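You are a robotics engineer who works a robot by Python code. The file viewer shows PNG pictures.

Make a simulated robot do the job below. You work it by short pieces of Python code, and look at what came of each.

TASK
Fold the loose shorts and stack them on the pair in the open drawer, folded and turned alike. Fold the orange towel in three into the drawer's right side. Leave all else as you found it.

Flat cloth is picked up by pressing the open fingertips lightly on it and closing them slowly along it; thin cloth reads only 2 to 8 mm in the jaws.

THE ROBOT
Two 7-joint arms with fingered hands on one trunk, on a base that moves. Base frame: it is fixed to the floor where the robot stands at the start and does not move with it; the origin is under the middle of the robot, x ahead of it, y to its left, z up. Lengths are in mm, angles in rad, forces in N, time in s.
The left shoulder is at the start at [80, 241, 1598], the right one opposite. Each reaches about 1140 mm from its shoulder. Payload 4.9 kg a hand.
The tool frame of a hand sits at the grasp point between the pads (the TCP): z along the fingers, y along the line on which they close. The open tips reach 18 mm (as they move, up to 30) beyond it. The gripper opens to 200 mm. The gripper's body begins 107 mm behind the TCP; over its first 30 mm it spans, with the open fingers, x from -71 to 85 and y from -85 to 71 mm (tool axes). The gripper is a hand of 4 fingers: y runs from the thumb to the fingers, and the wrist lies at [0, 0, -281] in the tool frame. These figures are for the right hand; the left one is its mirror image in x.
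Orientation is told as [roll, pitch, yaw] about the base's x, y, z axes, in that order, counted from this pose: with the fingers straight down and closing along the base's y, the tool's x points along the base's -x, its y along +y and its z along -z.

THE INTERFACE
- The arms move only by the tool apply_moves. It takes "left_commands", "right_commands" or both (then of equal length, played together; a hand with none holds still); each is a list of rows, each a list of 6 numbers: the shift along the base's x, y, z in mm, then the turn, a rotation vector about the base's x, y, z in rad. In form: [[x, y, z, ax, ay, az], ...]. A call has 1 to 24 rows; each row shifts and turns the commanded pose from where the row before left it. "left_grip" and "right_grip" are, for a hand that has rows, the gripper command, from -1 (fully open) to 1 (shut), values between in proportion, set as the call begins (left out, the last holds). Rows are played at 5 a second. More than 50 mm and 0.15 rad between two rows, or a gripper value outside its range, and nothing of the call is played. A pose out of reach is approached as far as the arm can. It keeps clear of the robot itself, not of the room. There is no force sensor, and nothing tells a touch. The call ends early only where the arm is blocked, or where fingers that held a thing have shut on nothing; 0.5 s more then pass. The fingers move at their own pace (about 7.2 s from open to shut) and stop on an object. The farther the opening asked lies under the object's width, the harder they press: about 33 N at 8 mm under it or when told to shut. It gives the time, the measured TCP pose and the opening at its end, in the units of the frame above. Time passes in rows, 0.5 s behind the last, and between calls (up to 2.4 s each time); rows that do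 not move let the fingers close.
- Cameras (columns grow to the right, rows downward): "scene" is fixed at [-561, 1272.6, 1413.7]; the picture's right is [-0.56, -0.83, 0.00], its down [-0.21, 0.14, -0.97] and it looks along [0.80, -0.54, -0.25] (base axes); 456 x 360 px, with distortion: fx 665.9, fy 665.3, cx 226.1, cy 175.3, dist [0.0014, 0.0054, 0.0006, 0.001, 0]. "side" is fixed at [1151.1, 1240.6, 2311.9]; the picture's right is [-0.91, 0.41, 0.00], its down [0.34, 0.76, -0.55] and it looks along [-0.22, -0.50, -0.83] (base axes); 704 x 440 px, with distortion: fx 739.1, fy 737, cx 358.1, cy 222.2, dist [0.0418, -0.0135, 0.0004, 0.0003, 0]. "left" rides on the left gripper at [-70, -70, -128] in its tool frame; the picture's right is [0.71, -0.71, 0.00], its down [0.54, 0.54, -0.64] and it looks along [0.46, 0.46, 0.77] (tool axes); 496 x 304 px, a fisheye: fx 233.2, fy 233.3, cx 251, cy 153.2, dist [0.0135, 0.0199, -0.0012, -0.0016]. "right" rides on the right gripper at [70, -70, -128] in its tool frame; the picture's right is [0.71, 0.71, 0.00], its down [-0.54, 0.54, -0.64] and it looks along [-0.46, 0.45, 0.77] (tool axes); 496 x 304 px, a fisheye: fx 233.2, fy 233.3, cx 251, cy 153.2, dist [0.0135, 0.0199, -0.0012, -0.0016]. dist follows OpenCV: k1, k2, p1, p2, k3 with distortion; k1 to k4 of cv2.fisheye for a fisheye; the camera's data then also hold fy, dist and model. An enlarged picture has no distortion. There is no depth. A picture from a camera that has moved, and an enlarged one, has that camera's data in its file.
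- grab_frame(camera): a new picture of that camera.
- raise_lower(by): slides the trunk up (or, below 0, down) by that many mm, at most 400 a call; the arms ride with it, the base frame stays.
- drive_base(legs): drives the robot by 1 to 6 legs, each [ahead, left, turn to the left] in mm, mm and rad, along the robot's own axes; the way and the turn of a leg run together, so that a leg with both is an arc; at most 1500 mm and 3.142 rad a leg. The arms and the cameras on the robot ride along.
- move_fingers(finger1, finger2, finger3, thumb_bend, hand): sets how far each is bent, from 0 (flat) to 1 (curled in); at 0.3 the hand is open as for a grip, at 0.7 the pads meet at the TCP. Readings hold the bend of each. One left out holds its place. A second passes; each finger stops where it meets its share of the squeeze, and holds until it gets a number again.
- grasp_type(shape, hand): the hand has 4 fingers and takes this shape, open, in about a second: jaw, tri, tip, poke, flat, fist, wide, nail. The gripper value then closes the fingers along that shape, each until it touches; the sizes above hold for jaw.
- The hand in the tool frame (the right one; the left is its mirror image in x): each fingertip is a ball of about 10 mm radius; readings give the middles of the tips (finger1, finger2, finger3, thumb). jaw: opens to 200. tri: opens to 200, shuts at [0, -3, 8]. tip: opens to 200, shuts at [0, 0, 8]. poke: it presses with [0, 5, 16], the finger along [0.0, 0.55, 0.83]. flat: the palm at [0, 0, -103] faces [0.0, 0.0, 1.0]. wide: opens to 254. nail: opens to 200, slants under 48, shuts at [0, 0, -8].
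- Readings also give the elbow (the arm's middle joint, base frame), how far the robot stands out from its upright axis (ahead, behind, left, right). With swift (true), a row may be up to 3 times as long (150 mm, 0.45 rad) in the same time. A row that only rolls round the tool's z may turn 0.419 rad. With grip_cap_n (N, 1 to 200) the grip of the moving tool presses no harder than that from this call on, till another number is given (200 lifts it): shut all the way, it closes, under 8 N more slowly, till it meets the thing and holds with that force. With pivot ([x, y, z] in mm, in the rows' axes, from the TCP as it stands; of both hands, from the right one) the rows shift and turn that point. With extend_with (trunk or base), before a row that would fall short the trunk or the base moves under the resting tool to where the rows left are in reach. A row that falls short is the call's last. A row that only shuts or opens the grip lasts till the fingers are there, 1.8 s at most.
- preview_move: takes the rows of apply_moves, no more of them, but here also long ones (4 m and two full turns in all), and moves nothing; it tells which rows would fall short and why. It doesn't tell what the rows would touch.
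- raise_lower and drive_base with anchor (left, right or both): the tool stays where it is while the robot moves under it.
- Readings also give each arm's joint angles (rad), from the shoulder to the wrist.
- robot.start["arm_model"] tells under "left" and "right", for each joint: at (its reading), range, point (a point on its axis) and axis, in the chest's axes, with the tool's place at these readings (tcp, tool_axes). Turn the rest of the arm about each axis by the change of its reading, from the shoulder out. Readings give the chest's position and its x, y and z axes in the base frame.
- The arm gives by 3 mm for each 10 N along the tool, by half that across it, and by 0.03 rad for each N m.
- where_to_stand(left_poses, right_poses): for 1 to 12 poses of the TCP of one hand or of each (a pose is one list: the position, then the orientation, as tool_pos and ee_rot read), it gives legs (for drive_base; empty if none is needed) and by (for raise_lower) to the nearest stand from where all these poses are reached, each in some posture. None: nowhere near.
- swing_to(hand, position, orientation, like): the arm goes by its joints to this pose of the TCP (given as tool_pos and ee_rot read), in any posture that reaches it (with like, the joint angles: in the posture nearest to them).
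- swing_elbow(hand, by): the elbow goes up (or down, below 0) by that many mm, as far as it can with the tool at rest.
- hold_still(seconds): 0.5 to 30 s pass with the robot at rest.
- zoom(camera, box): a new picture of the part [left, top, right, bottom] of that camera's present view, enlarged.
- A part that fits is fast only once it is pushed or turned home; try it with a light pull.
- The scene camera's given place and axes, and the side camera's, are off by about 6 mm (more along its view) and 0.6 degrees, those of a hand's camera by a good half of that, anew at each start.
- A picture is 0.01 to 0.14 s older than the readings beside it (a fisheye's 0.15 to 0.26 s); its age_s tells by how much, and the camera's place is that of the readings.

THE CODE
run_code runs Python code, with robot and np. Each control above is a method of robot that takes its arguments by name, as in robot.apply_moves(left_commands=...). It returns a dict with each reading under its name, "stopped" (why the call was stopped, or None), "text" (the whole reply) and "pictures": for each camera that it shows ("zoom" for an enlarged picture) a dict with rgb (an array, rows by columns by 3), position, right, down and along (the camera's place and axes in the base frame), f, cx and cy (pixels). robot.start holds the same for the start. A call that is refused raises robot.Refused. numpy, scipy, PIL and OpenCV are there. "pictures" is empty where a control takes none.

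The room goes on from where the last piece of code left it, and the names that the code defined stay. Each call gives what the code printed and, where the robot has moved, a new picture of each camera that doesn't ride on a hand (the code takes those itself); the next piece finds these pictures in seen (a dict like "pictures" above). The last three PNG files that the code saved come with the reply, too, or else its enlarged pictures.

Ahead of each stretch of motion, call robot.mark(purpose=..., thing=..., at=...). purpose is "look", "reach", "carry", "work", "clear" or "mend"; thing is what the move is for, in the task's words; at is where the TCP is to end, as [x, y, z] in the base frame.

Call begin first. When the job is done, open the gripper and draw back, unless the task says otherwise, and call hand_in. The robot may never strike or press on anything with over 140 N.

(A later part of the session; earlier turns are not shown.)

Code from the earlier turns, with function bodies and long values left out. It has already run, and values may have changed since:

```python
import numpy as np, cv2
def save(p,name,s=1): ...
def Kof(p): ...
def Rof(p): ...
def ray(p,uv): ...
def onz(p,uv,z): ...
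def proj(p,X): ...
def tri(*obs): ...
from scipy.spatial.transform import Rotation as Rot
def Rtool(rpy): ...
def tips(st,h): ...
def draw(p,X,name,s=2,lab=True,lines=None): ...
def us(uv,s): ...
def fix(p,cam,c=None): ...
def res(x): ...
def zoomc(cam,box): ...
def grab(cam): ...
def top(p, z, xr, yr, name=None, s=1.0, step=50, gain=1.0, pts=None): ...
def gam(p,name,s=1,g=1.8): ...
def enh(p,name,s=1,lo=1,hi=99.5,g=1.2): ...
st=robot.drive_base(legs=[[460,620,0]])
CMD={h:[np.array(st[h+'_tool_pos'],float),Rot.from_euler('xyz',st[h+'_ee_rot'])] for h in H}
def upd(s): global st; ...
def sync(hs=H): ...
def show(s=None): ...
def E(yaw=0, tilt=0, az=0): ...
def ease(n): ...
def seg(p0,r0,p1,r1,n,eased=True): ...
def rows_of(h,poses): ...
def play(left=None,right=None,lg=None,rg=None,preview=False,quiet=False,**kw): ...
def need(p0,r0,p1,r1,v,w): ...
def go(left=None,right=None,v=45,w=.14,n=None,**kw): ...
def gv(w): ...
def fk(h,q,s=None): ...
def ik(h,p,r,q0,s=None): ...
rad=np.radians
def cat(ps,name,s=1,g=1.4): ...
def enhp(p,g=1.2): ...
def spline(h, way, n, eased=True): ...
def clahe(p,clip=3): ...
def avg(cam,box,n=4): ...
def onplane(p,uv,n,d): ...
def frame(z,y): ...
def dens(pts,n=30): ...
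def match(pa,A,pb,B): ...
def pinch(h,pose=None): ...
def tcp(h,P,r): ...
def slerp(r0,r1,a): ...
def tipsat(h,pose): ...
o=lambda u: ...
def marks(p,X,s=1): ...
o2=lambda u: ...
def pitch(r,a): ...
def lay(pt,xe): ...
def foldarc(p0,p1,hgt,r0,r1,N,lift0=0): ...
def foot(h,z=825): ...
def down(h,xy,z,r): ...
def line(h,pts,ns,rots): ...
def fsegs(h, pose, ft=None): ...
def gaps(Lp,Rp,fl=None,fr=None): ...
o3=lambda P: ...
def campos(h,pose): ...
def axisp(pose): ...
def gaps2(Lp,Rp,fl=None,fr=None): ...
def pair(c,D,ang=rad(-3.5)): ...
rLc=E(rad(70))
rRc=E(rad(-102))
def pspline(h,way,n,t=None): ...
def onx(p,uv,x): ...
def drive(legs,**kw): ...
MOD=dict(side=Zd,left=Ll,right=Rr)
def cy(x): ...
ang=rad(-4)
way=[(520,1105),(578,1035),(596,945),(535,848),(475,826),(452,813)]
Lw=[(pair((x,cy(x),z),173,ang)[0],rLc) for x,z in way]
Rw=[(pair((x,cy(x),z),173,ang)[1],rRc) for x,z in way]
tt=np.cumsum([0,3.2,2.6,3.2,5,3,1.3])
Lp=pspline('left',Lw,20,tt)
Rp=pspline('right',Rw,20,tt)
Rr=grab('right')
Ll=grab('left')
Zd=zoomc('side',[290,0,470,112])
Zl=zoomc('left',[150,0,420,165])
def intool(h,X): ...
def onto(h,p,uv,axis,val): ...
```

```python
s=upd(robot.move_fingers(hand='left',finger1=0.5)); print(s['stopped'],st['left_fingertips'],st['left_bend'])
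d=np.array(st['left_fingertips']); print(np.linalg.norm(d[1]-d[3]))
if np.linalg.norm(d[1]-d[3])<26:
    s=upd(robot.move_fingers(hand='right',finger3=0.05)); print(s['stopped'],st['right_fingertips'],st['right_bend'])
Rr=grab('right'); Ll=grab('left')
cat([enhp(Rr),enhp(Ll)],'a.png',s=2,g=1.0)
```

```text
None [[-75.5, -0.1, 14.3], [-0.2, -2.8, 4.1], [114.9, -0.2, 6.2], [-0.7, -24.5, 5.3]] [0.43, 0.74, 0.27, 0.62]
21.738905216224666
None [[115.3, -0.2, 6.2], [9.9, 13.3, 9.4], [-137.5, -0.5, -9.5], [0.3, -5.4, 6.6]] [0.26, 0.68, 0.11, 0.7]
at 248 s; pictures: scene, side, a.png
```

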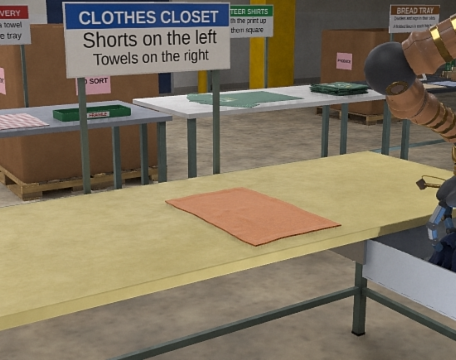

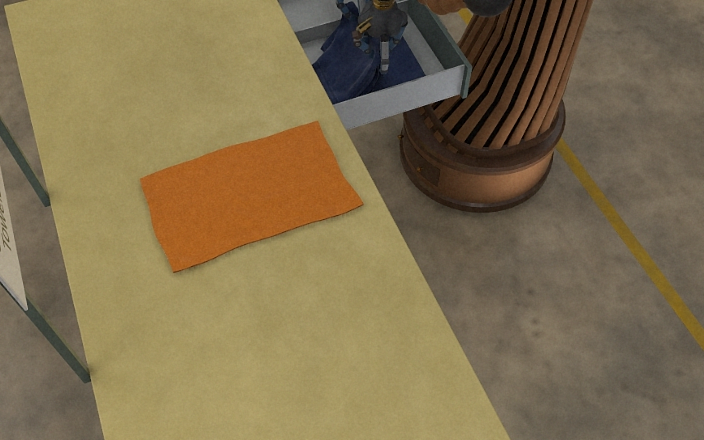

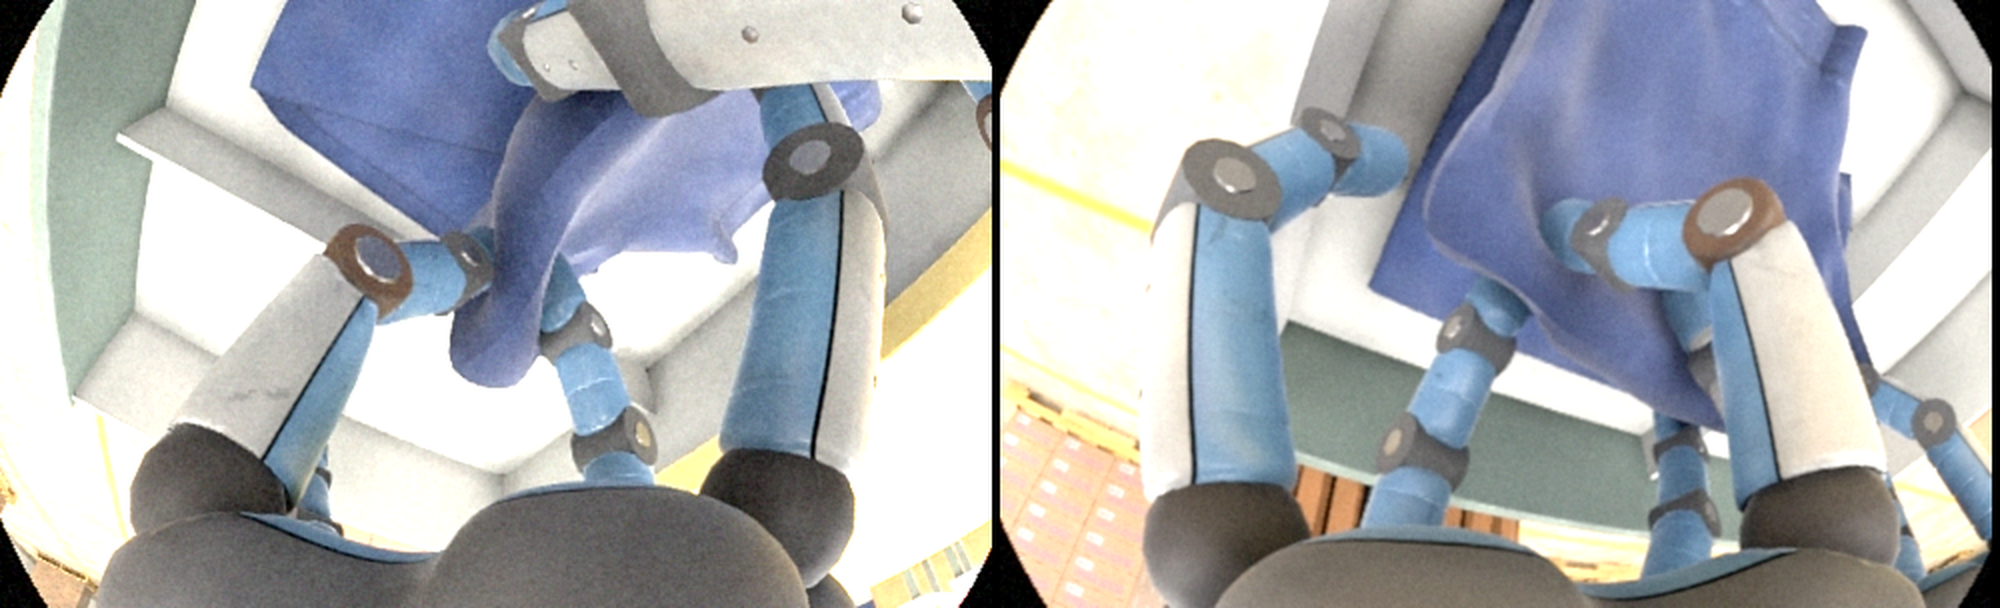

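```python
print(st['left_bend'],st['left_fingertips'])
print('finger1 knuckles',onto('left',Ll,us([[235,177],[328,132]],2),1,-12))
def cy2(x): return -236-(x-320)*0.04
way=[(420,803,-3),(372,755,-2),(345,722,-2)]
Lw=[(pair((x,cy2(x),z),173,rad(a))[0],rLc) for x,z,a in way]; Rw=[(pair((x,cy2(x),z),173,rad(a))[1],rRc) for x,z,a in way]
tt=np.cumsum([0,2,3.5,2.5])
Lp=pspline('left',Lw,9,tt); Rp=pspline('right',Rw,9,tt)
print([((pinch('left',l)+pinch('right',r))/2).round() for l,r in zip(Lp,Rp)]); print([g[0] for g in gaps2(Lp,Rp)])
print(tipsat('left',Lp[-1]).round(), tipsat('right',Rp[-1]).round())
s=play(left=Lp[:2],right=Rp[:2],quiet=True); print(st['left_bend'],st['right_bend'])
if st['left_bend'][0]>0.47 and st['right_bend'][2]<0.12:
    s=play(left=Lp[2:],right=Rp[2:])
print(tips(st,'left').round(),tips(st,'right').round())
Rr=grab('right'); Ll=grab('left')
cat([enhp(Rr),enhp(Ll)],'a.png',s=2,g=1.0)
Zd=zoomc('side',[290,0,470,112]); enh(Zd,'b.png',s=1.5)
top(Zd,690,(200,650),(-480,0),'c.png',s=1.8,gain=1.5,step=25)
```

```text
[0.5, 0.74, 0.27, 0.62] [[-59.8, 0.1, 8.4], [-0.2, -2.8, 4.1], [114.9, -0.2, 6.2], [-0.7, -24.5, 5.3]]
finger1 knuckles [[-83. -12. -53.]
 [-76. -12. -15.]]
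[array([ 444., -242.,  812.]), array([ 428., -240.,  806.]), array([ 413., -240.,  799.]), array([ 398., -239.,  786.]), array([ 385., -239.,  770.]), array([ 372., -238.,  755.]), array([ 360., -238.,  742.]), array([ 350., -237.,  729.]), array([ 345., -237.,  722.])]
[47, 48, 50, 51, 51, 52, 52, 52, 52]
[[ 355.  -90.  718.]
 [ 338. -147.  723.]
 [ 296. -254.  720.]
 [ 358. -154.  721.]] [[ 361. -215.  724.]
 [ 352. -321.  720.]
 [ 308. -462.  739.]
 [ 332. -327.  723.]]
[0.5, 0.74, 0.27, 0.62] [0.26, 0.68, 0.04, 0.7]
t 250.4 stopped None base [-34.8, -250.1, -0.021] trunk [-516.0, 324.0]
  left [334.2, -148.1, 726.8] [0.0, 0.0, 1.224] w 50.0 cmd [ 335.  -146.3  726.7] elb [334.0, 205.0, 1226.9] q [0.749, 0.993, -2.445, 1.866, 0.644, -1.096, -1.836]
  right [336.8, -328.8, 729.8] [-0.002, 0.003, -1.784] w 101.0 cmd [ 337.1 -327.9  729.8] elb [286.0, -704.0, 1185.0] q [0.78, 0.86, -2.337, 1.829, 0.62, -1.216, 1.721]
[[ 354.  -92.  718.]
 [ 337. -149.  723.]
 [ 295. -256.  721.]
 [ 357. -156.  722.]] [[ 361. -216.  724.]
 [ 352. -322.  720.]
 [ 308. -466.  739.]
 [ 332. -327.  723.]]
at 250 s; pictures: scene, side, a.png, b.png, c.png
```

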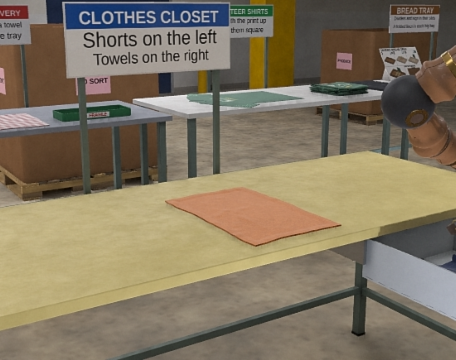

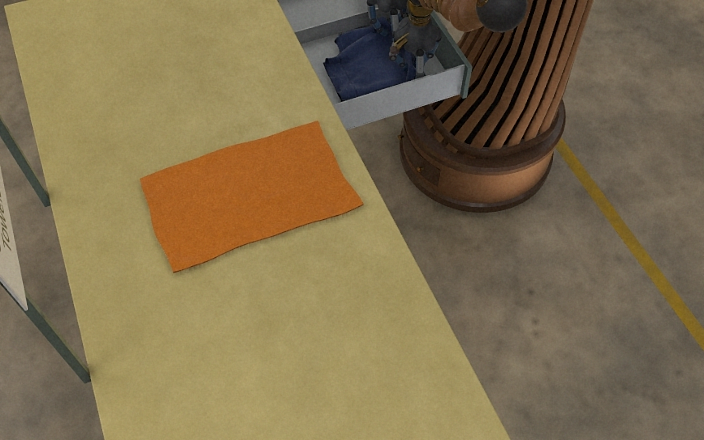

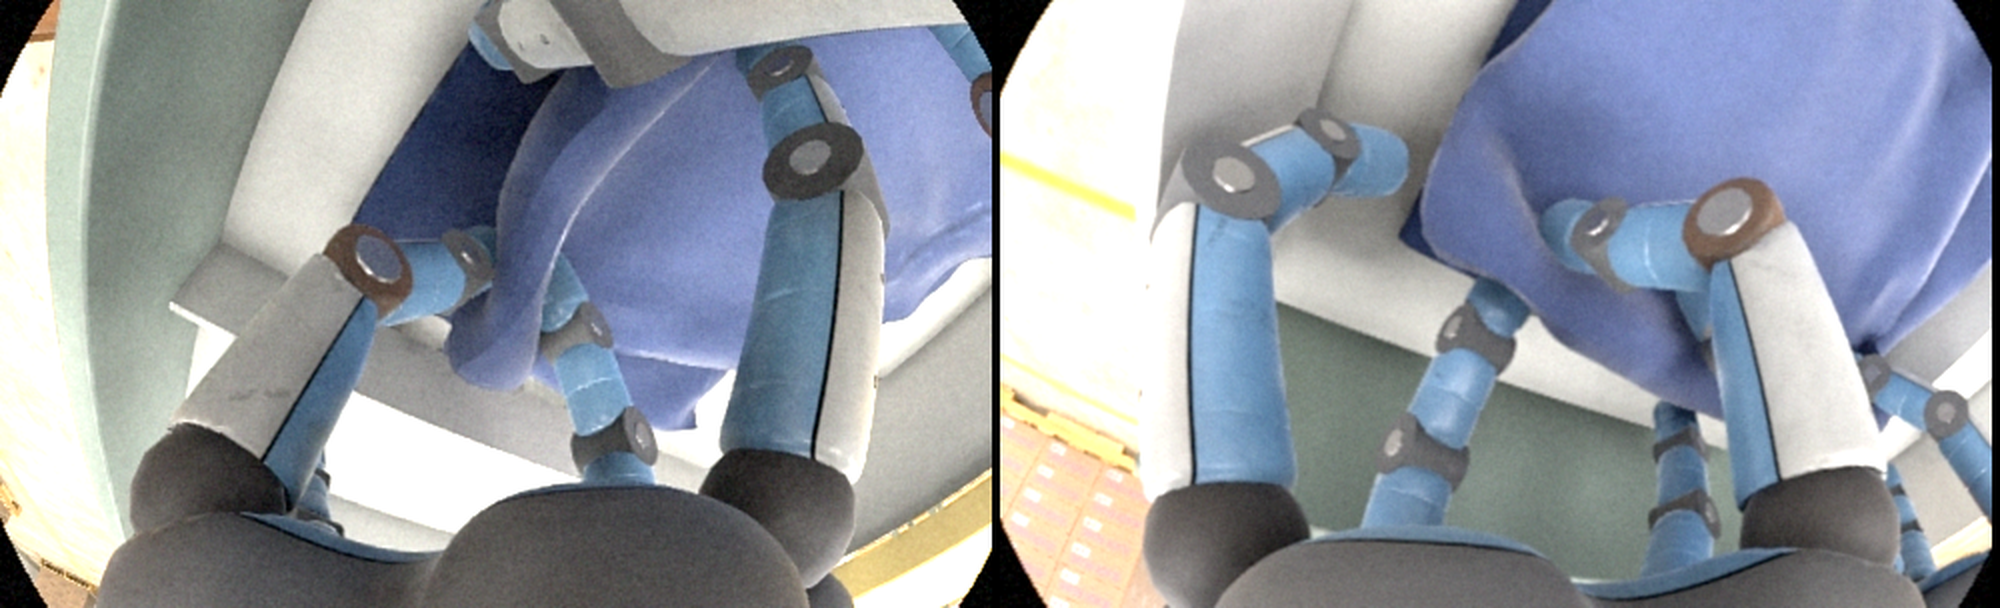

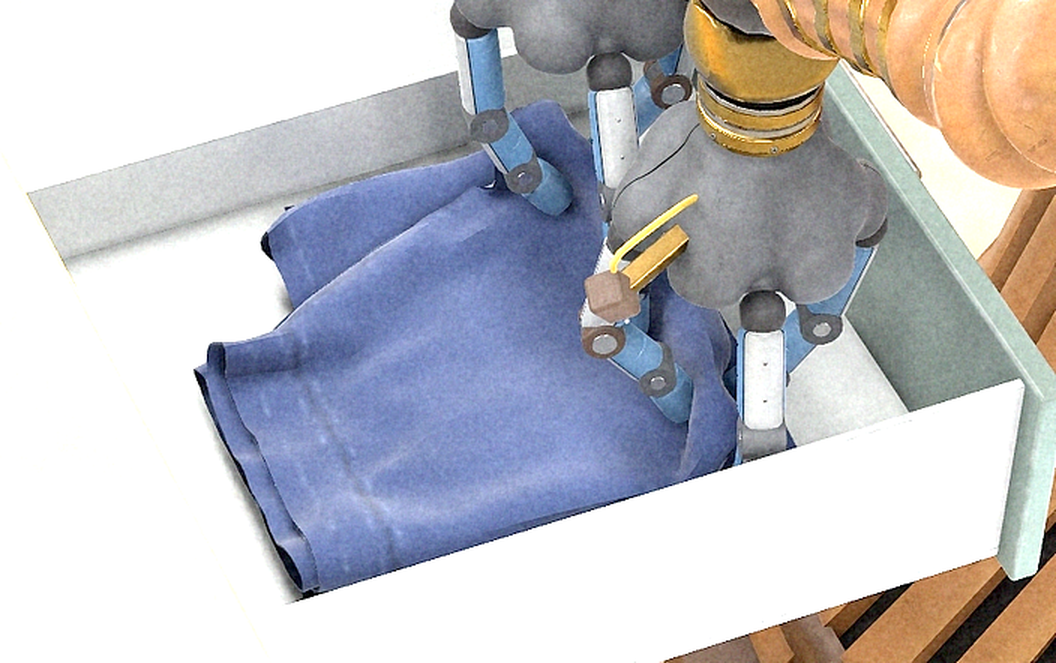

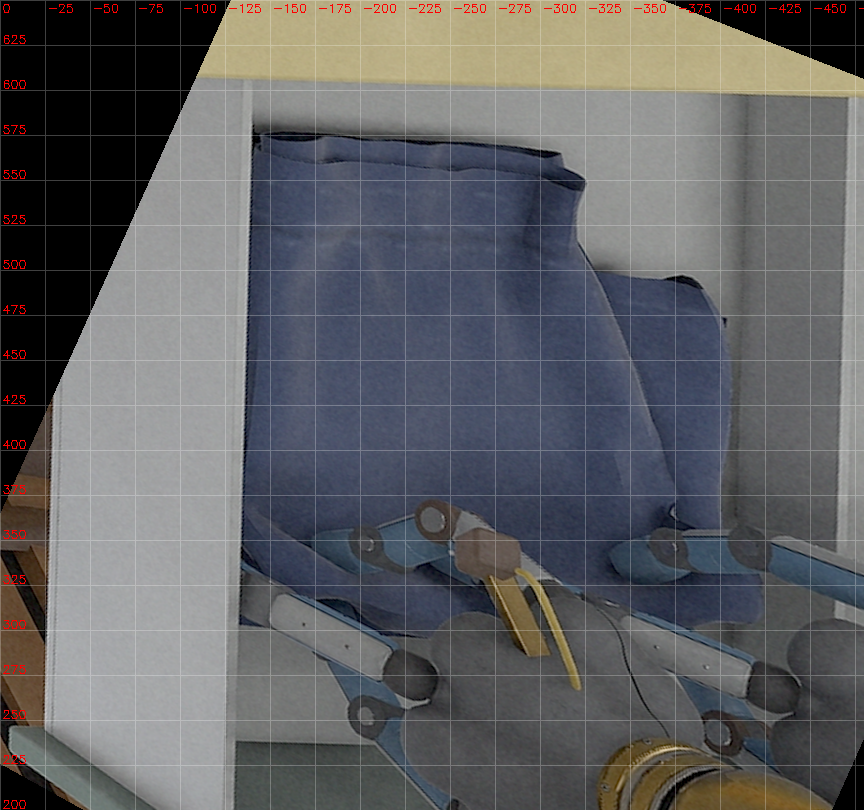

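```python
a,b=pair((329,-239,706),173,rad(-3))
Lp=line('left',[a],[3],[E(rad(65))]); Rp=line('right',[b],[3],[rRc])
print(gaps2(Lp,Rp),tipsat('left',Lp[-1]).round(), tipsat('right',Rp[-1]).round())
s=play(left=Lp,right=Rp)
Rr=grab('right'); Ll=grab('left')
cat([enhp(Rr),enhp(Ll)],'a.png',s=2,g=1.0)
Zl=zoomc('left',[150,-40,460,170]) if False else Ll
top([Ll],695,(250,600),(-430,-30),'b.png',s=2,gain=1.5,step=25)
Zd=zoomc('side',[290,0,470,112]); top(Zd,695,(200,650),(-480,0),'c.png',s=1.8,gain=1.5,step=25)
```

```text
[(53, 64, 112, 182), (55, 64, 113, 182), (56, 65, 114, 183)] [[ 346.  -93.  702.]
 [ 324. -148.  707.]
 [ 273. -251.  704.]
 [ 343. -157.  705.]] [[ 343. -217.  708.]
 [ 335. -323.  704.]
 [ 291. -467.  724.]
 [ 314. -328.  707.]]
t 251.4 stopped None base [-34.7, -250.1, -0.021] trunk [-516.0, 324.0]
  left [320.6, -148.8, 711.2] [-0.002, 0.002, 1.134] w 50.0 cmd [ 321.  -147.3  710.7] elb [337.0, 196.0, 1224.0] q [0.721, 0.986, -2.484, 1.843, 0.62, -1.059, -1.878]
  right [319.5, -330.6, 715.1] [0.0, 0.005, -1.784] w 101.0 cmd [ 319.6 -329.9  713.8] elb [276.0, -704.0, 1177.0] q [0.798, 0.84, -2.377, 1.819, 0.579, -1.199, 1.74]
at 251 s; pictures: scene, side, a.png, b.png, c.png
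```

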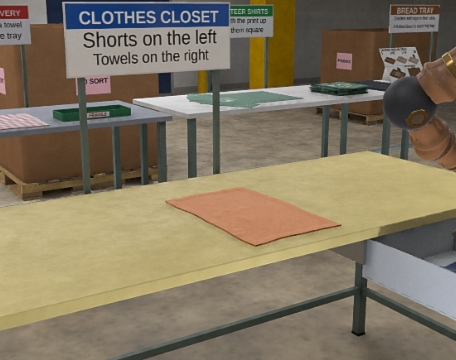

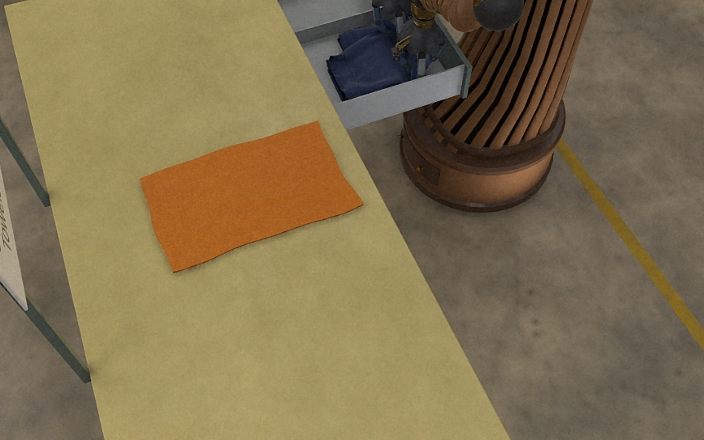

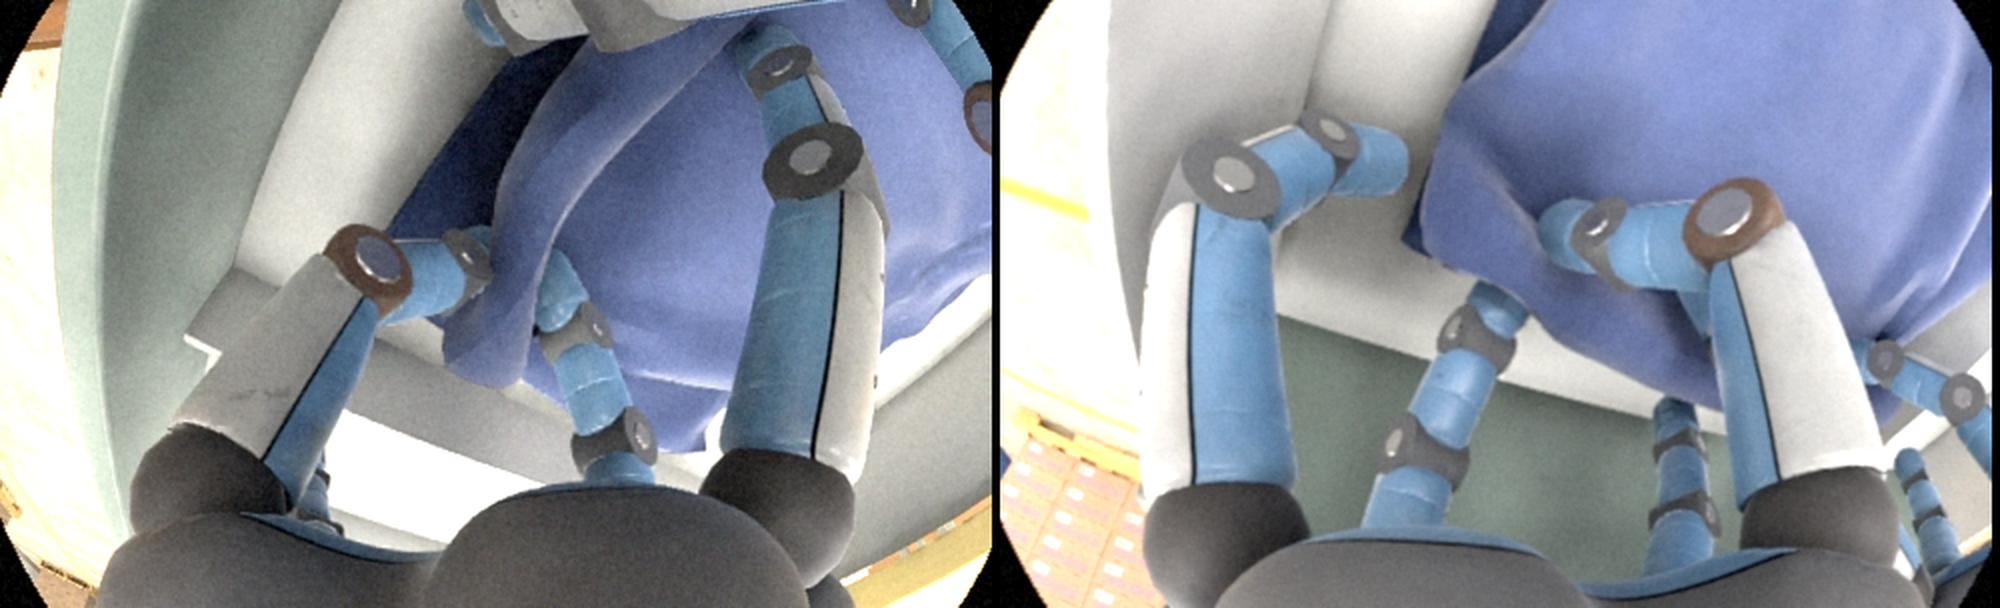

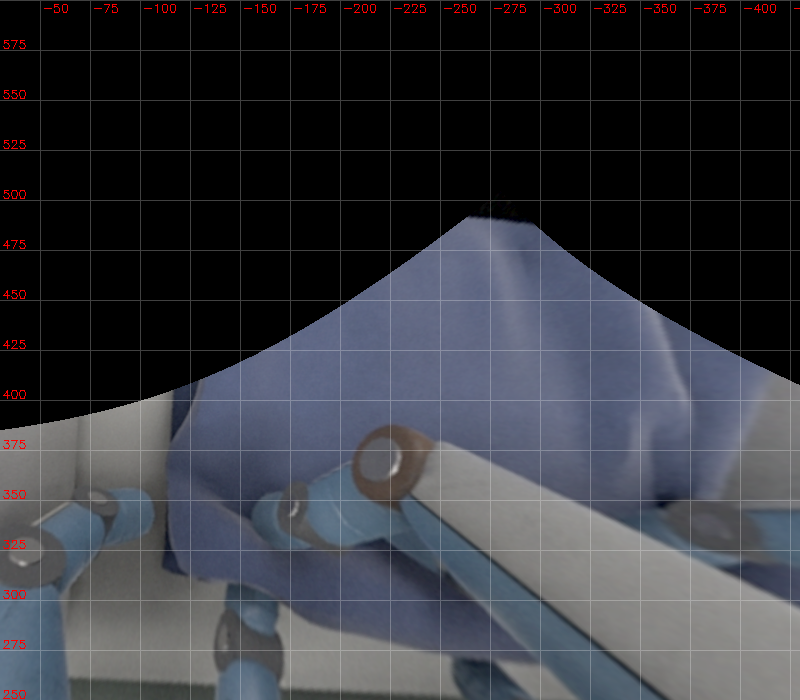

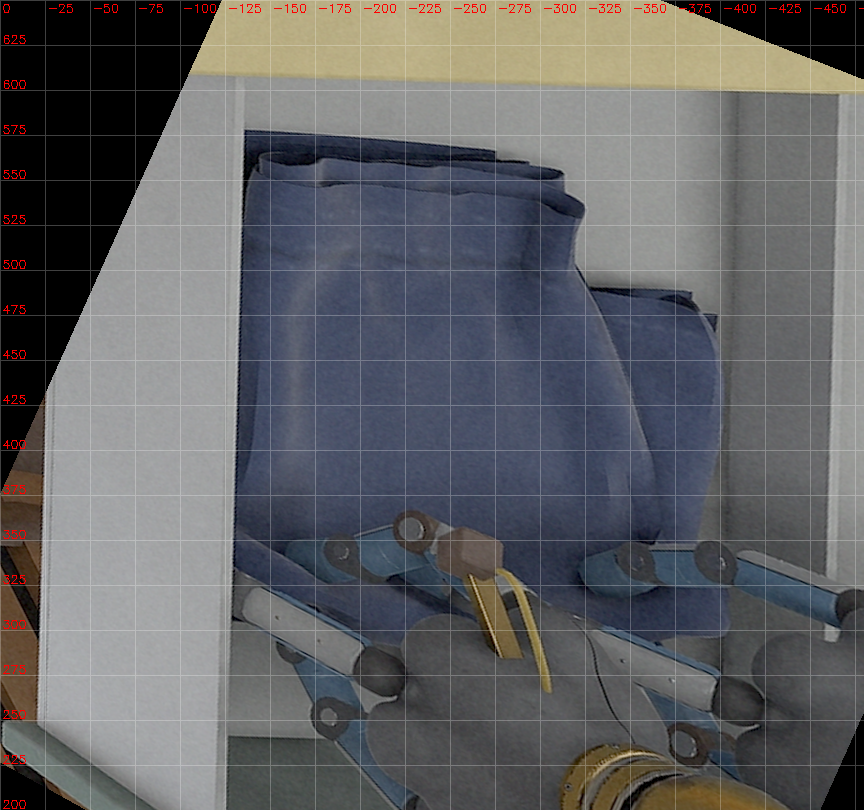

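```python
robot.mark(purpose='clear',thing='the folded shorts',at=[400,-400,1000])
s=upd(robot.move_fingers(hand='left',finger2=0.62,thumb_bend=0.57)); print(s['stopped'],st['left_fingertips'],st['left_bend'])
s=upd(robot.move_fingers(hand='right',finger2=0.6,thumb_bend=0.62)); print(s['stopped'],st['right_fingertips'],st['right_bend'])
Rr=grab('right'); Ll=grab('left')
cat([enhp(Rr),enhp(Ll)],'a.png',s=2,g=1.0)
pl,pr=CMD['left'][0],CMD['right'][0]
Lp=spline('left',[(pl+[-3,-2,50],CMD['left'][1]),(pl+[0,-2,110],CMD['left'][1])],5); Rp=spline('right',[(pr+[0,-2,50],rRc),(pr+[3,-4,110],rRc)],5)
print(gaps2(Lp,Rp))
s=play(left=Lp,right=Rp)
Rr=grab('right'); Ll=grab('left')
cat([enhp(Rr),enhp(Ll)],'b.png',s=2,g=1.0)
Zd=zoomc('side',[290,0,470,112]); enh(Zd,'c.png',s=1.5)
```

```text
None [[-59.8, 0.1, 8.4], [0.0, 17.6, 6.8], [114.9, -0.2, 6.2], [-0.6, -43.9, 8.4]] [0.5, 0.67, 0.27, 0.56]
None [[115.3, -0.2, 6.2], [-0.4, 34.8, 8.6], [-139.9, 0.3, -9.8], [0.6, -30.0, 8.3]] [0.26, 0.6, 0.04, 0.62]
[(54, 64, 113, 182), (53, 63, 112, 182), (54, 64, 113, 183), (55, 64, 114, 184), (55, 65, 114, 185)]
t 256.7 stopped None base [-34.8, -250.1, -0.021] trunk [-516.0, 324.0]
  left [320.2, -150.4, 820.4] [0.0, 0.002, 1.134] w 59.7 cmd [ 321.  -149.3  820.7] elb [356.0, 226.0, 1274.0] q [0.754, 1.115, -2.403, 2.112, 0.696, -1.218, -1.833]
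  right [322.6, -334.6, 823.8] [-0.003, 0.003, -1.784] w 104.6 cmd [ 322.6 -333.9  823.8] elb [293.0, -735.0, 1214.0] q [0.831, 0.946, -2.299, 2.082, 0.663, -1.381, 1.78]
at 257 s; pictures: scene, side, a.png, b.png, c.png
```

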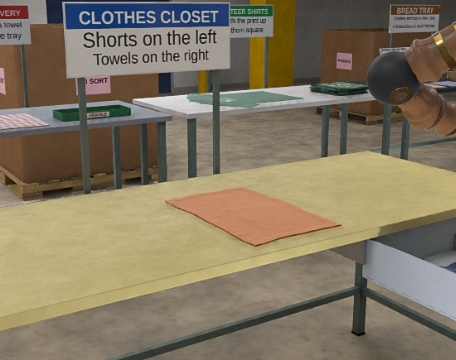

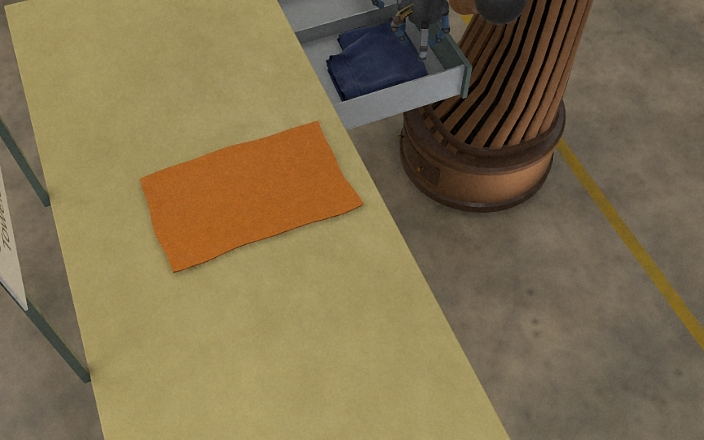

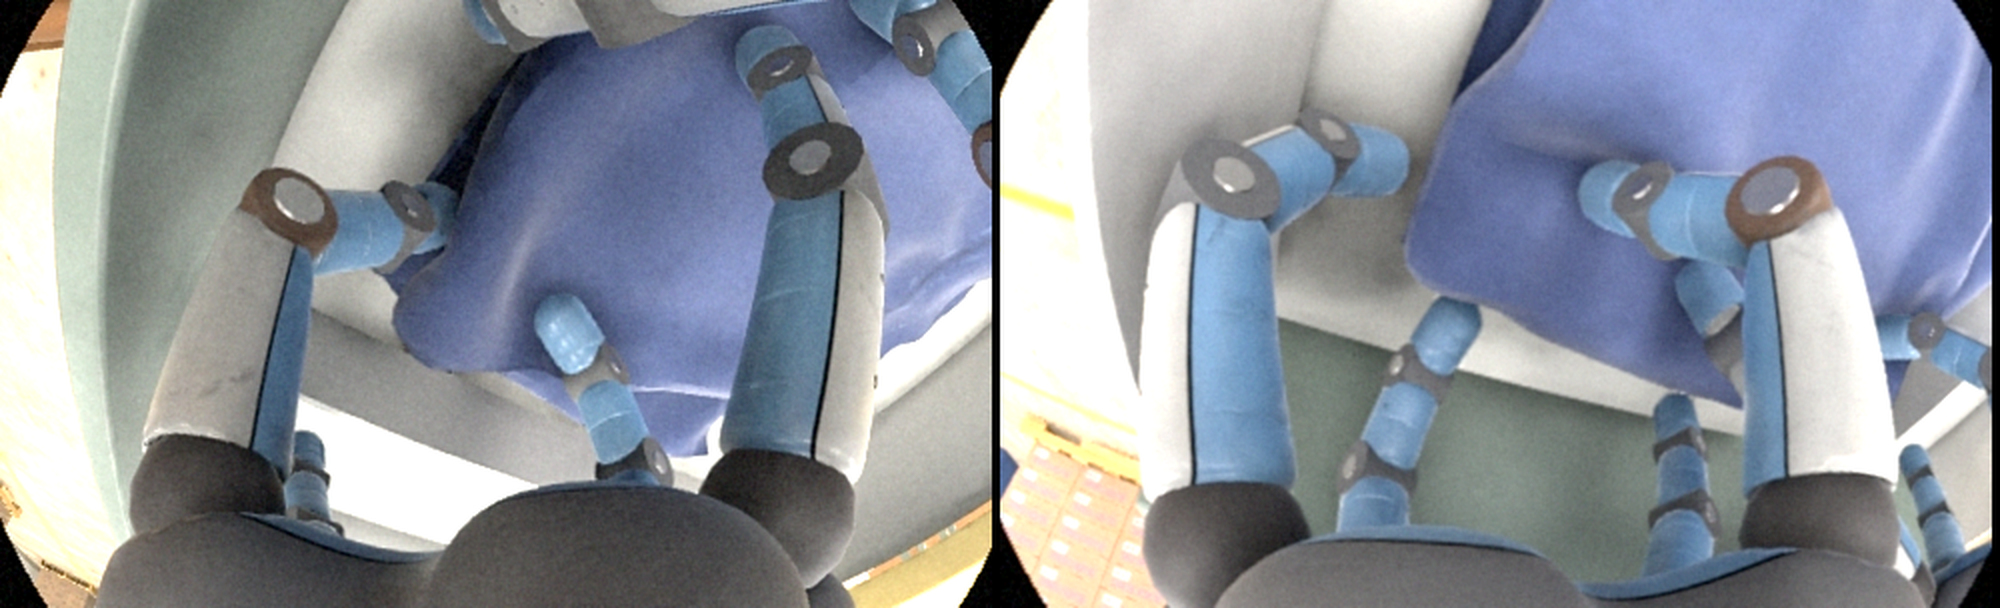

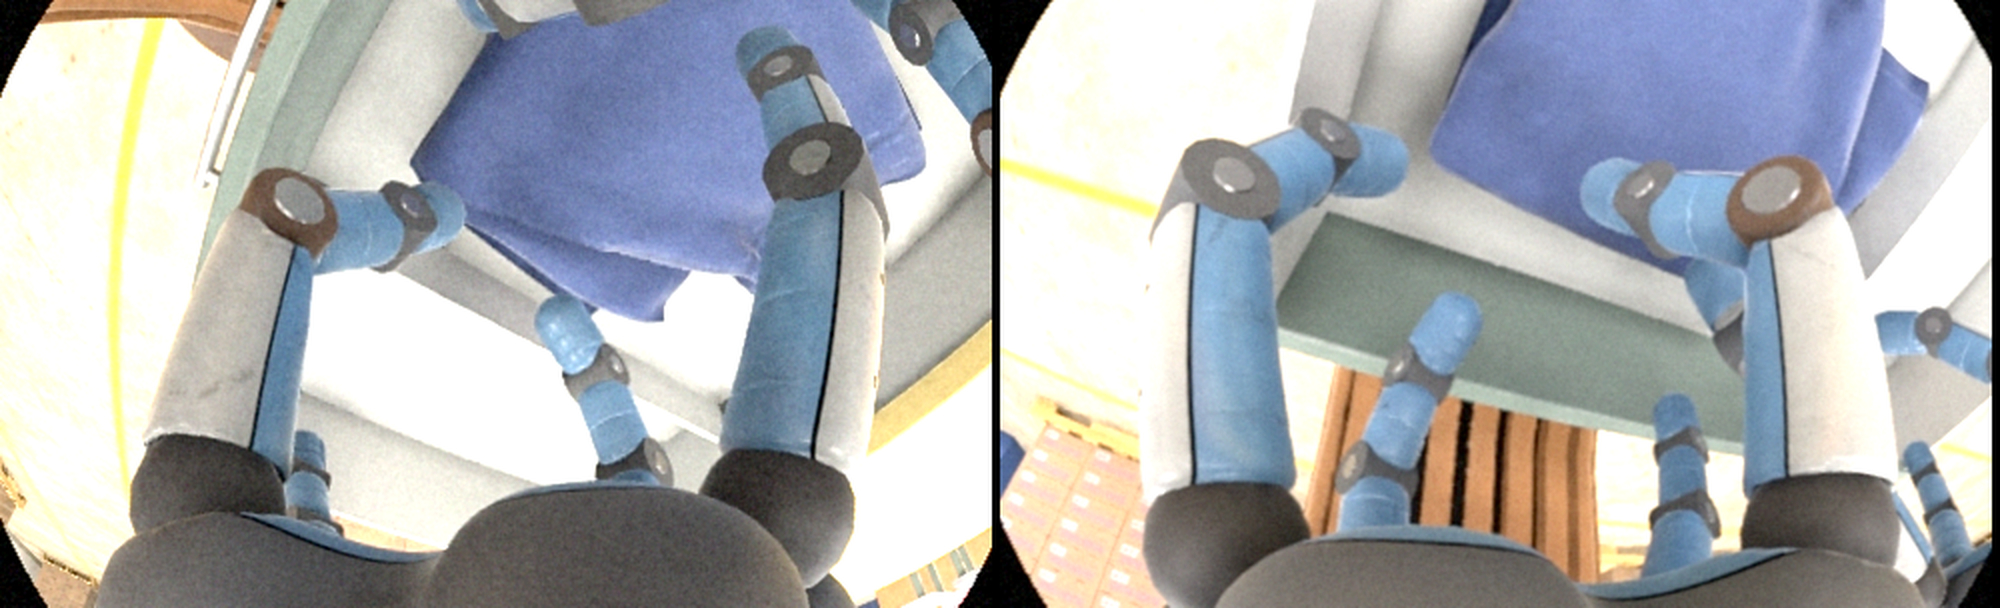

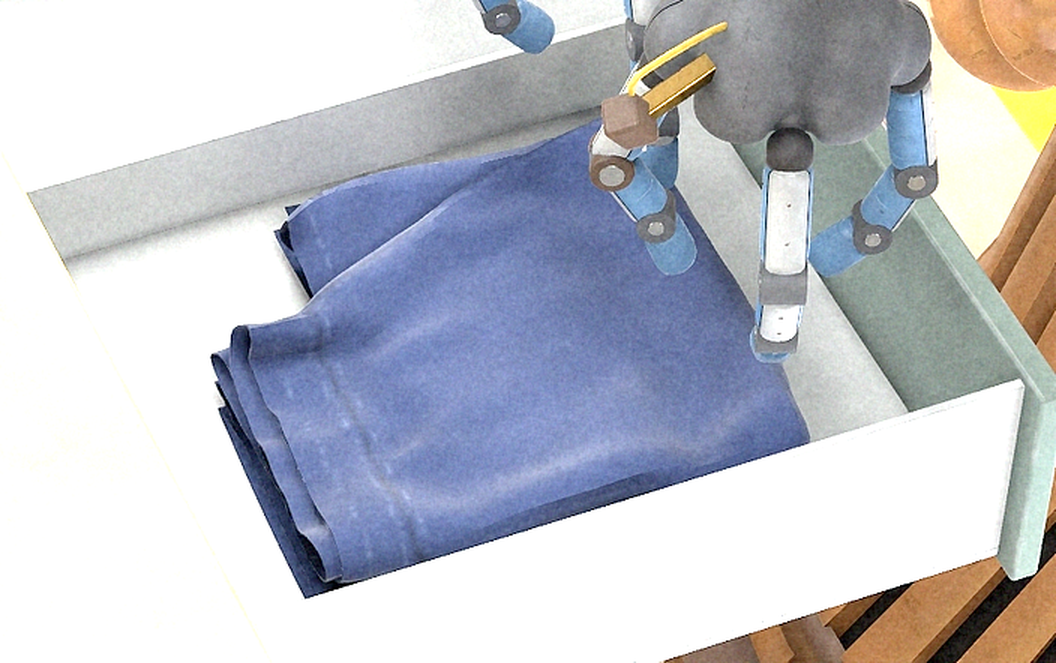

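```python
print(st['left_shape'],st['right_shape'])
Zt=zoomc('side',[125,105,385,285]); top(Zt,823,(660,1240),(-50,360),'a.png',s=1.8,gain=1.3,step=50)
def orange(im):
    a=im.astype(float); return (a[...,0]>1.45*a[...,1])&(a[...,0]>2*a[...,2])&(a[...,0]>50)
def outline(p,z,xr,yr,s=2):
    m=orange(top(p,z,xr,yr,s=s)).astype(np.uint8); m=cv2.morphologyEx(m,cv2.MORPH_OPEN,np.ones((3,3)))
    c=max(cv2.findContours(m,cv2.RETR_EXTERNAL,cv2.CHAIN_APPROX_NONE)[0],key=len)[:,0]
    return np.c_[xr[1]-c[:,1]/s,yr[1]-c[:,0]/s]
C=outline(Zt,823,(660,1240),(-50,360))
for y in (20,35,80,150,220,270,290):
    k=C[np.abs(C[:,1]-y)<1]; print('y',y,k[:,0].min(),k[:,0].max())
for x in (725,800,870,950,1030,1100,1175):
    k=C[np.abs(C[:,0]-x)<1]; print('x',x,k[:,1].min(),k[:,1].max())
top([MOD['left']],668,(180,720),(-720,-380),'b.png',s=1.8,gain=1.2,step=25)
top([MOD['right']],668,(180,720),(-720,-380),'c.png',s=1.8,gain=1.2,step=25)
```

```text
fingers fingers
y 20 710.0 1190.5
y 35 711.5 1191.5
y 80 715.0 1191.5
y 150 717.0 1197.5
y 220 719.5 1195.0
y 270 712.0 1190.5
y 290 710.5 1190.0
x 725 8.5 307.5
x 800 5.5 309.0
x 870 5.5 303.0
x 950 -3.5 302.0
x 1030 -1.0 297.5
x 1100 -0.5 303.5
x 1175 4.0 303.0
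at 257 s; pictures: a.png, b.png, c.png
```

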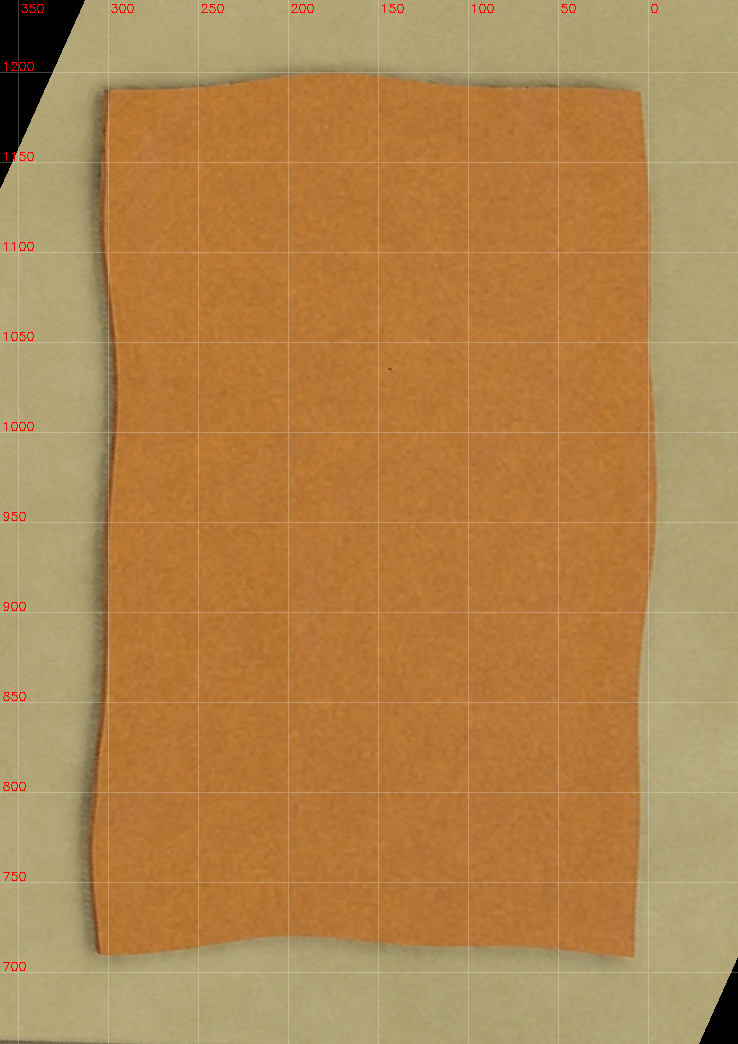

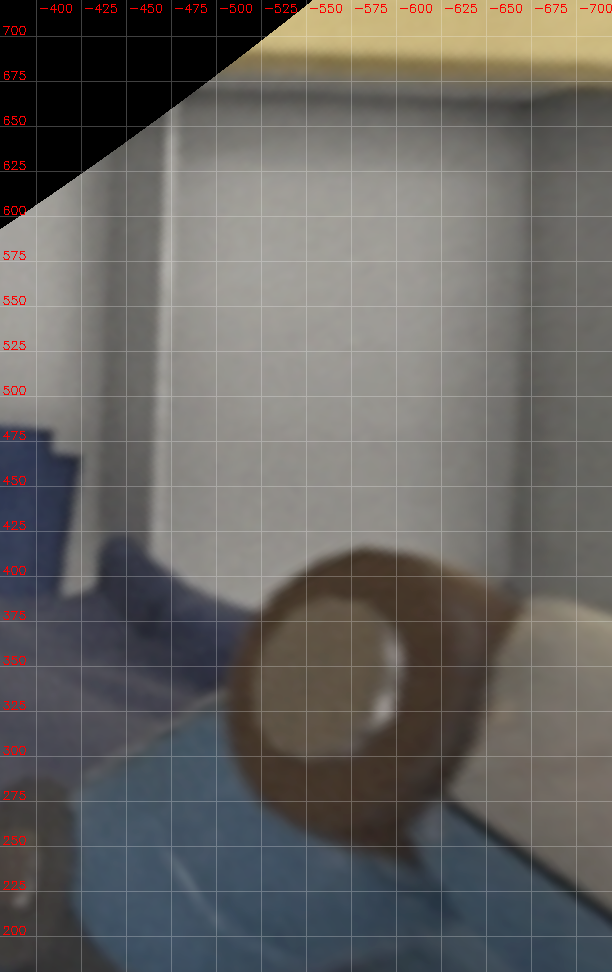

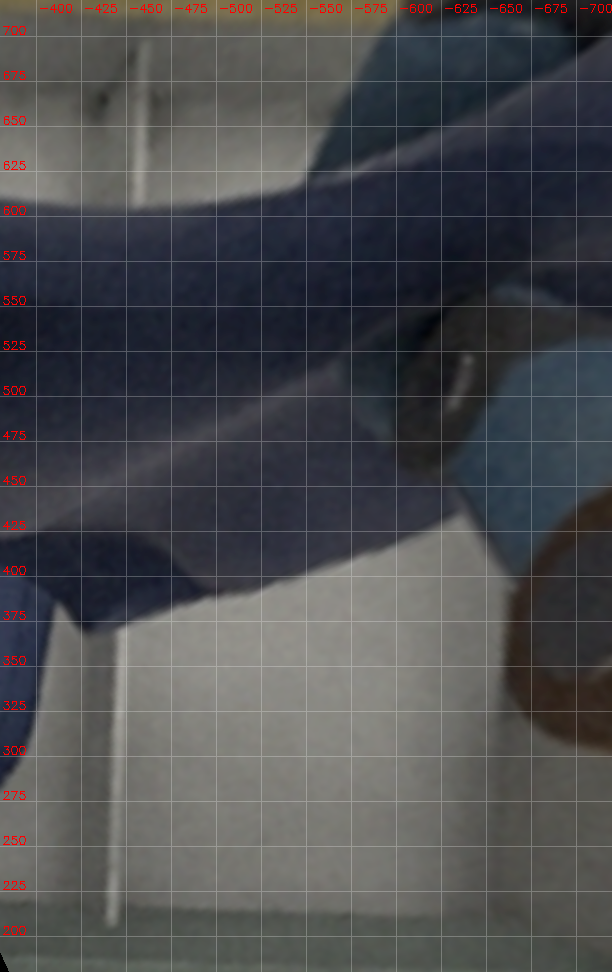

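```python
B1=np.array([400,205,0.]); b=np.array(st['robot x, y, heading']); Rb=Rot.from_euler('z',b[2])
def rel(P,r,B=B1): # pose wanted once the base stands at B, told for the base as it stands now
    b=np.array(st['robot x, y, heading']); d=Rot.from_euler('z',b[2]-B[2])
    return (d.apply(np.array(P,float)-[B[0],B[1],0])+[b[0],b[1],0],d*r)
rTL=E(rad(78)); rTR=E(rad(-102))
hl=rel((1130,272,940),rTL); hr=rel((1130,33,940),rTR)
Lp=spline('left',[((385,-150,900),E(rad(70))),((520,-165,940),hl[1]),hl],13); Rp=spline('right',[((385,-365,900),rRc),((520,-400,940),hr[1]),hr],13)
fo=[[146,0,-12],[0,33,8],[-146,0,-12],[0,-33,8]]
print(gaps2(Lp,Rp,fo,fo)); play(left=Lp,right=Rp,preview=True)
robot.mark(purpose='reach',thing='the far corners of the orange towel',at=[1180,33,840])
s=play(left=Lp,right=Rp,lg=gv(46),rg=gv(46))
print(st['left_shape'],st['right_shape'],st['left_fingertips'],st['right_fingertips'])
Zd=zoomc('side',[290,0,470,112]); enh(Zd,'a.png',s=1.5); top(Zd,690,(200,650),(-480,0),'b.png',s=1.8,gain=1.5,step=25)
```

```text
[(31, 64, 120, 190), (43, 70, 130, 201), (54, 75, 139, 211), (58, 81, 147, 220), (55, 84, 153, 226), (53, 87, 156, 230), (51, 90, 159, 233), (50, 92, 162, 236), (50, 94, 164, 238), (50, 95, 166, 239), (50, 95, 166, 240), (50, 95, 166, 239), (50, 94, 165, 239)]
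every row is in reach
left fingertips at the last pose, as now bent (base frame): [[709.0, -141.0, 932.0], [668.0, -193.0, 932.0], [670.0, -311.0, 934.0], [740.0, -209.0, 932.0]]
right fingertips at the last pose, as now bent (base frame): [[718.0, -325.0, 934.0], [725.0, -445.0, 932.0], [659.0, -574.0, 950.0], [662.0, -431.0, 932.0]]
t 259.9 stopped None base [-34.8, -250.1, -0.021] trunk [-516.0, 324.0]
  left [695.4, -199.2, 940.2] [0.004, -0.004, 1.34] w 47.1 cmd [ 696.4 -198.4  940. ] elb [457.0, 116.0, 1361.0] q [0.419, 1.286, -1.841, 1.365, 1.332, -1.258, -2.332]
  right [691.1, -438.0, 940.6] [-0.003, 0.002, -1.796] w 46.8 cmd [ 691.4 -437.4  940. ] elb [397.9, -715.0, 1336.0] q [0.63, 1.222, -1.778, 1.436, 1.243, -1.328, 1.091]
tip tip [[-146.6, 0.0, -12.8], [0.4, 31.4, 8.2], [144.0, -0.2, -11.4], [0.4, -33.8, 8.4]] [[143.5, 0.2, -12.0], [0.5, 33.7, 7.9], [-145.7, 0.0, -13.3], [0.8, -31.9, 8.0]]
at 260 s; pictures: scene, side, a.png, b.png
```

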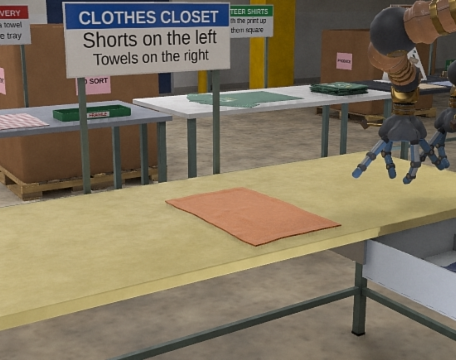

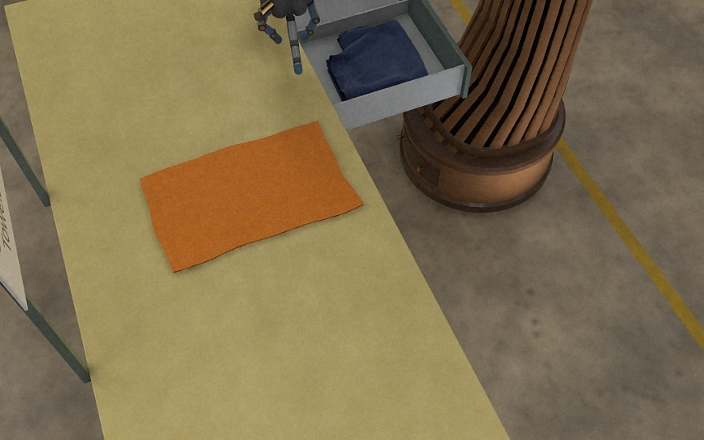

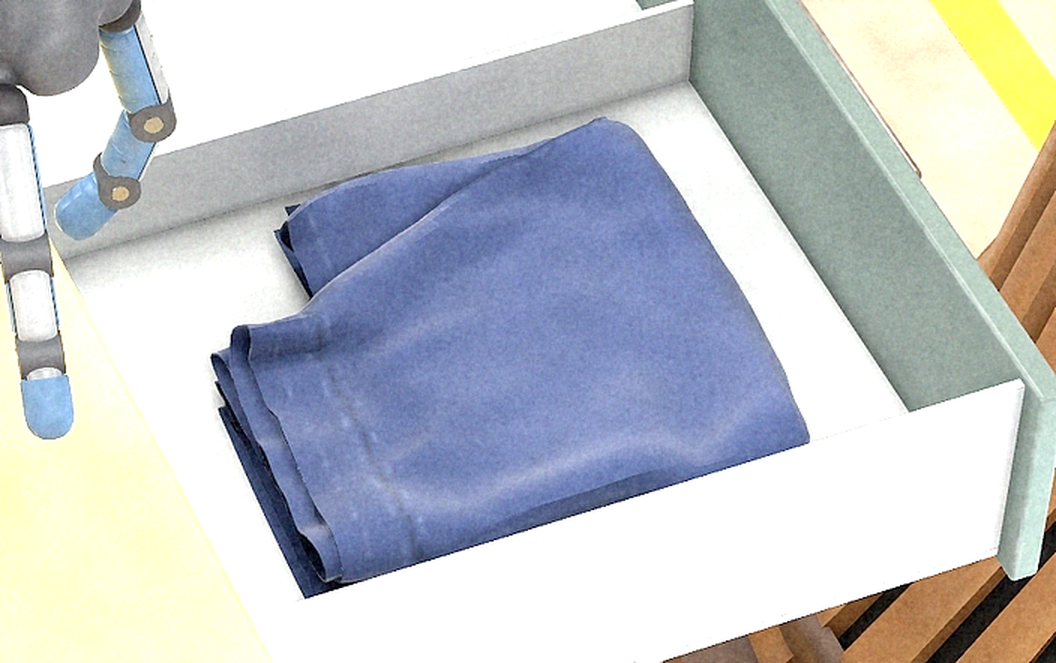

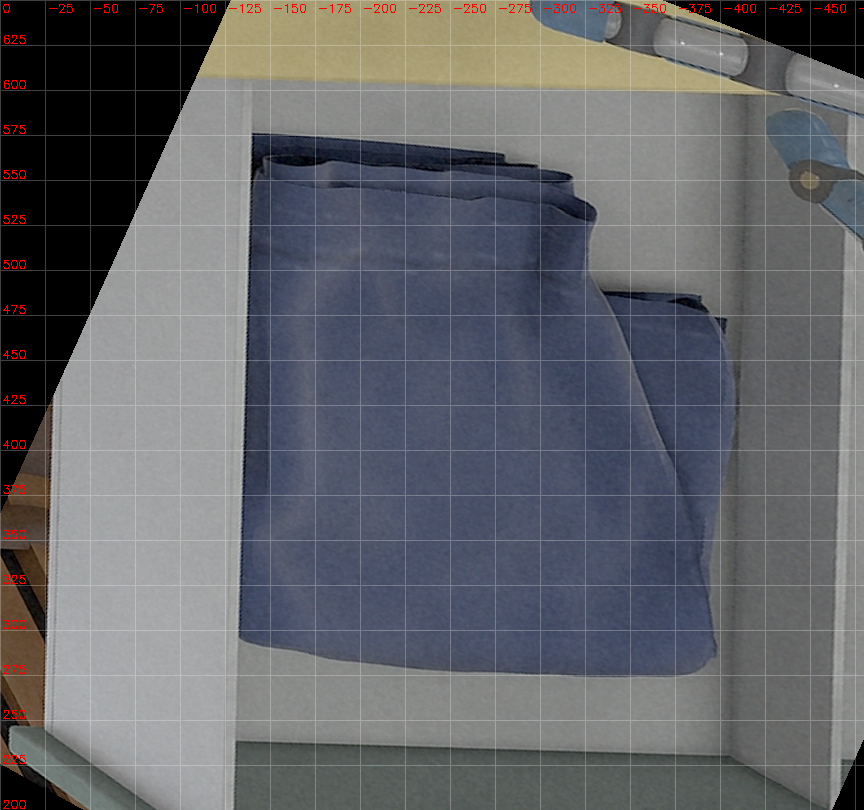

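```python
s=drive([[40,458,0.021],[390,0,0]])
Rr=grab('right'); Ll=grab('left')
top([Ll],823,(950,1260),(-40,360),'a.png',s=2,gain=1.2,step=25); top([Rr],823,(950,1260),(-40,360),'b.png',s=2,gain=1.2,step=25)
```

```text
t 266.2 stopped None base [405.1, 211.2, -0.002] trunk [-515.0, 325.0]
  left [1130.7, 275.0, 940.3] [0.002, -0.004, 1.358] w 47.1 cmd [1135.2  276.7  940. ] elb [888.0, 586.0, 1361.0] q [0.421, 1.286, -1.841, 1.367, 1.33, -1.258, -2.33]
  right [1130.6, 36.3, 940.3] [-0.002, 0.002, -1.78] w 46.8 cmd [1134.8   37.7  940. ] elb [842.0, -246.0, 1336.0] q [0.63, 1.222, -1.778, 1.438, 1.241, -1.326, 1.091]
at 266 s; pictures: scene, side, a.png, b.png
```

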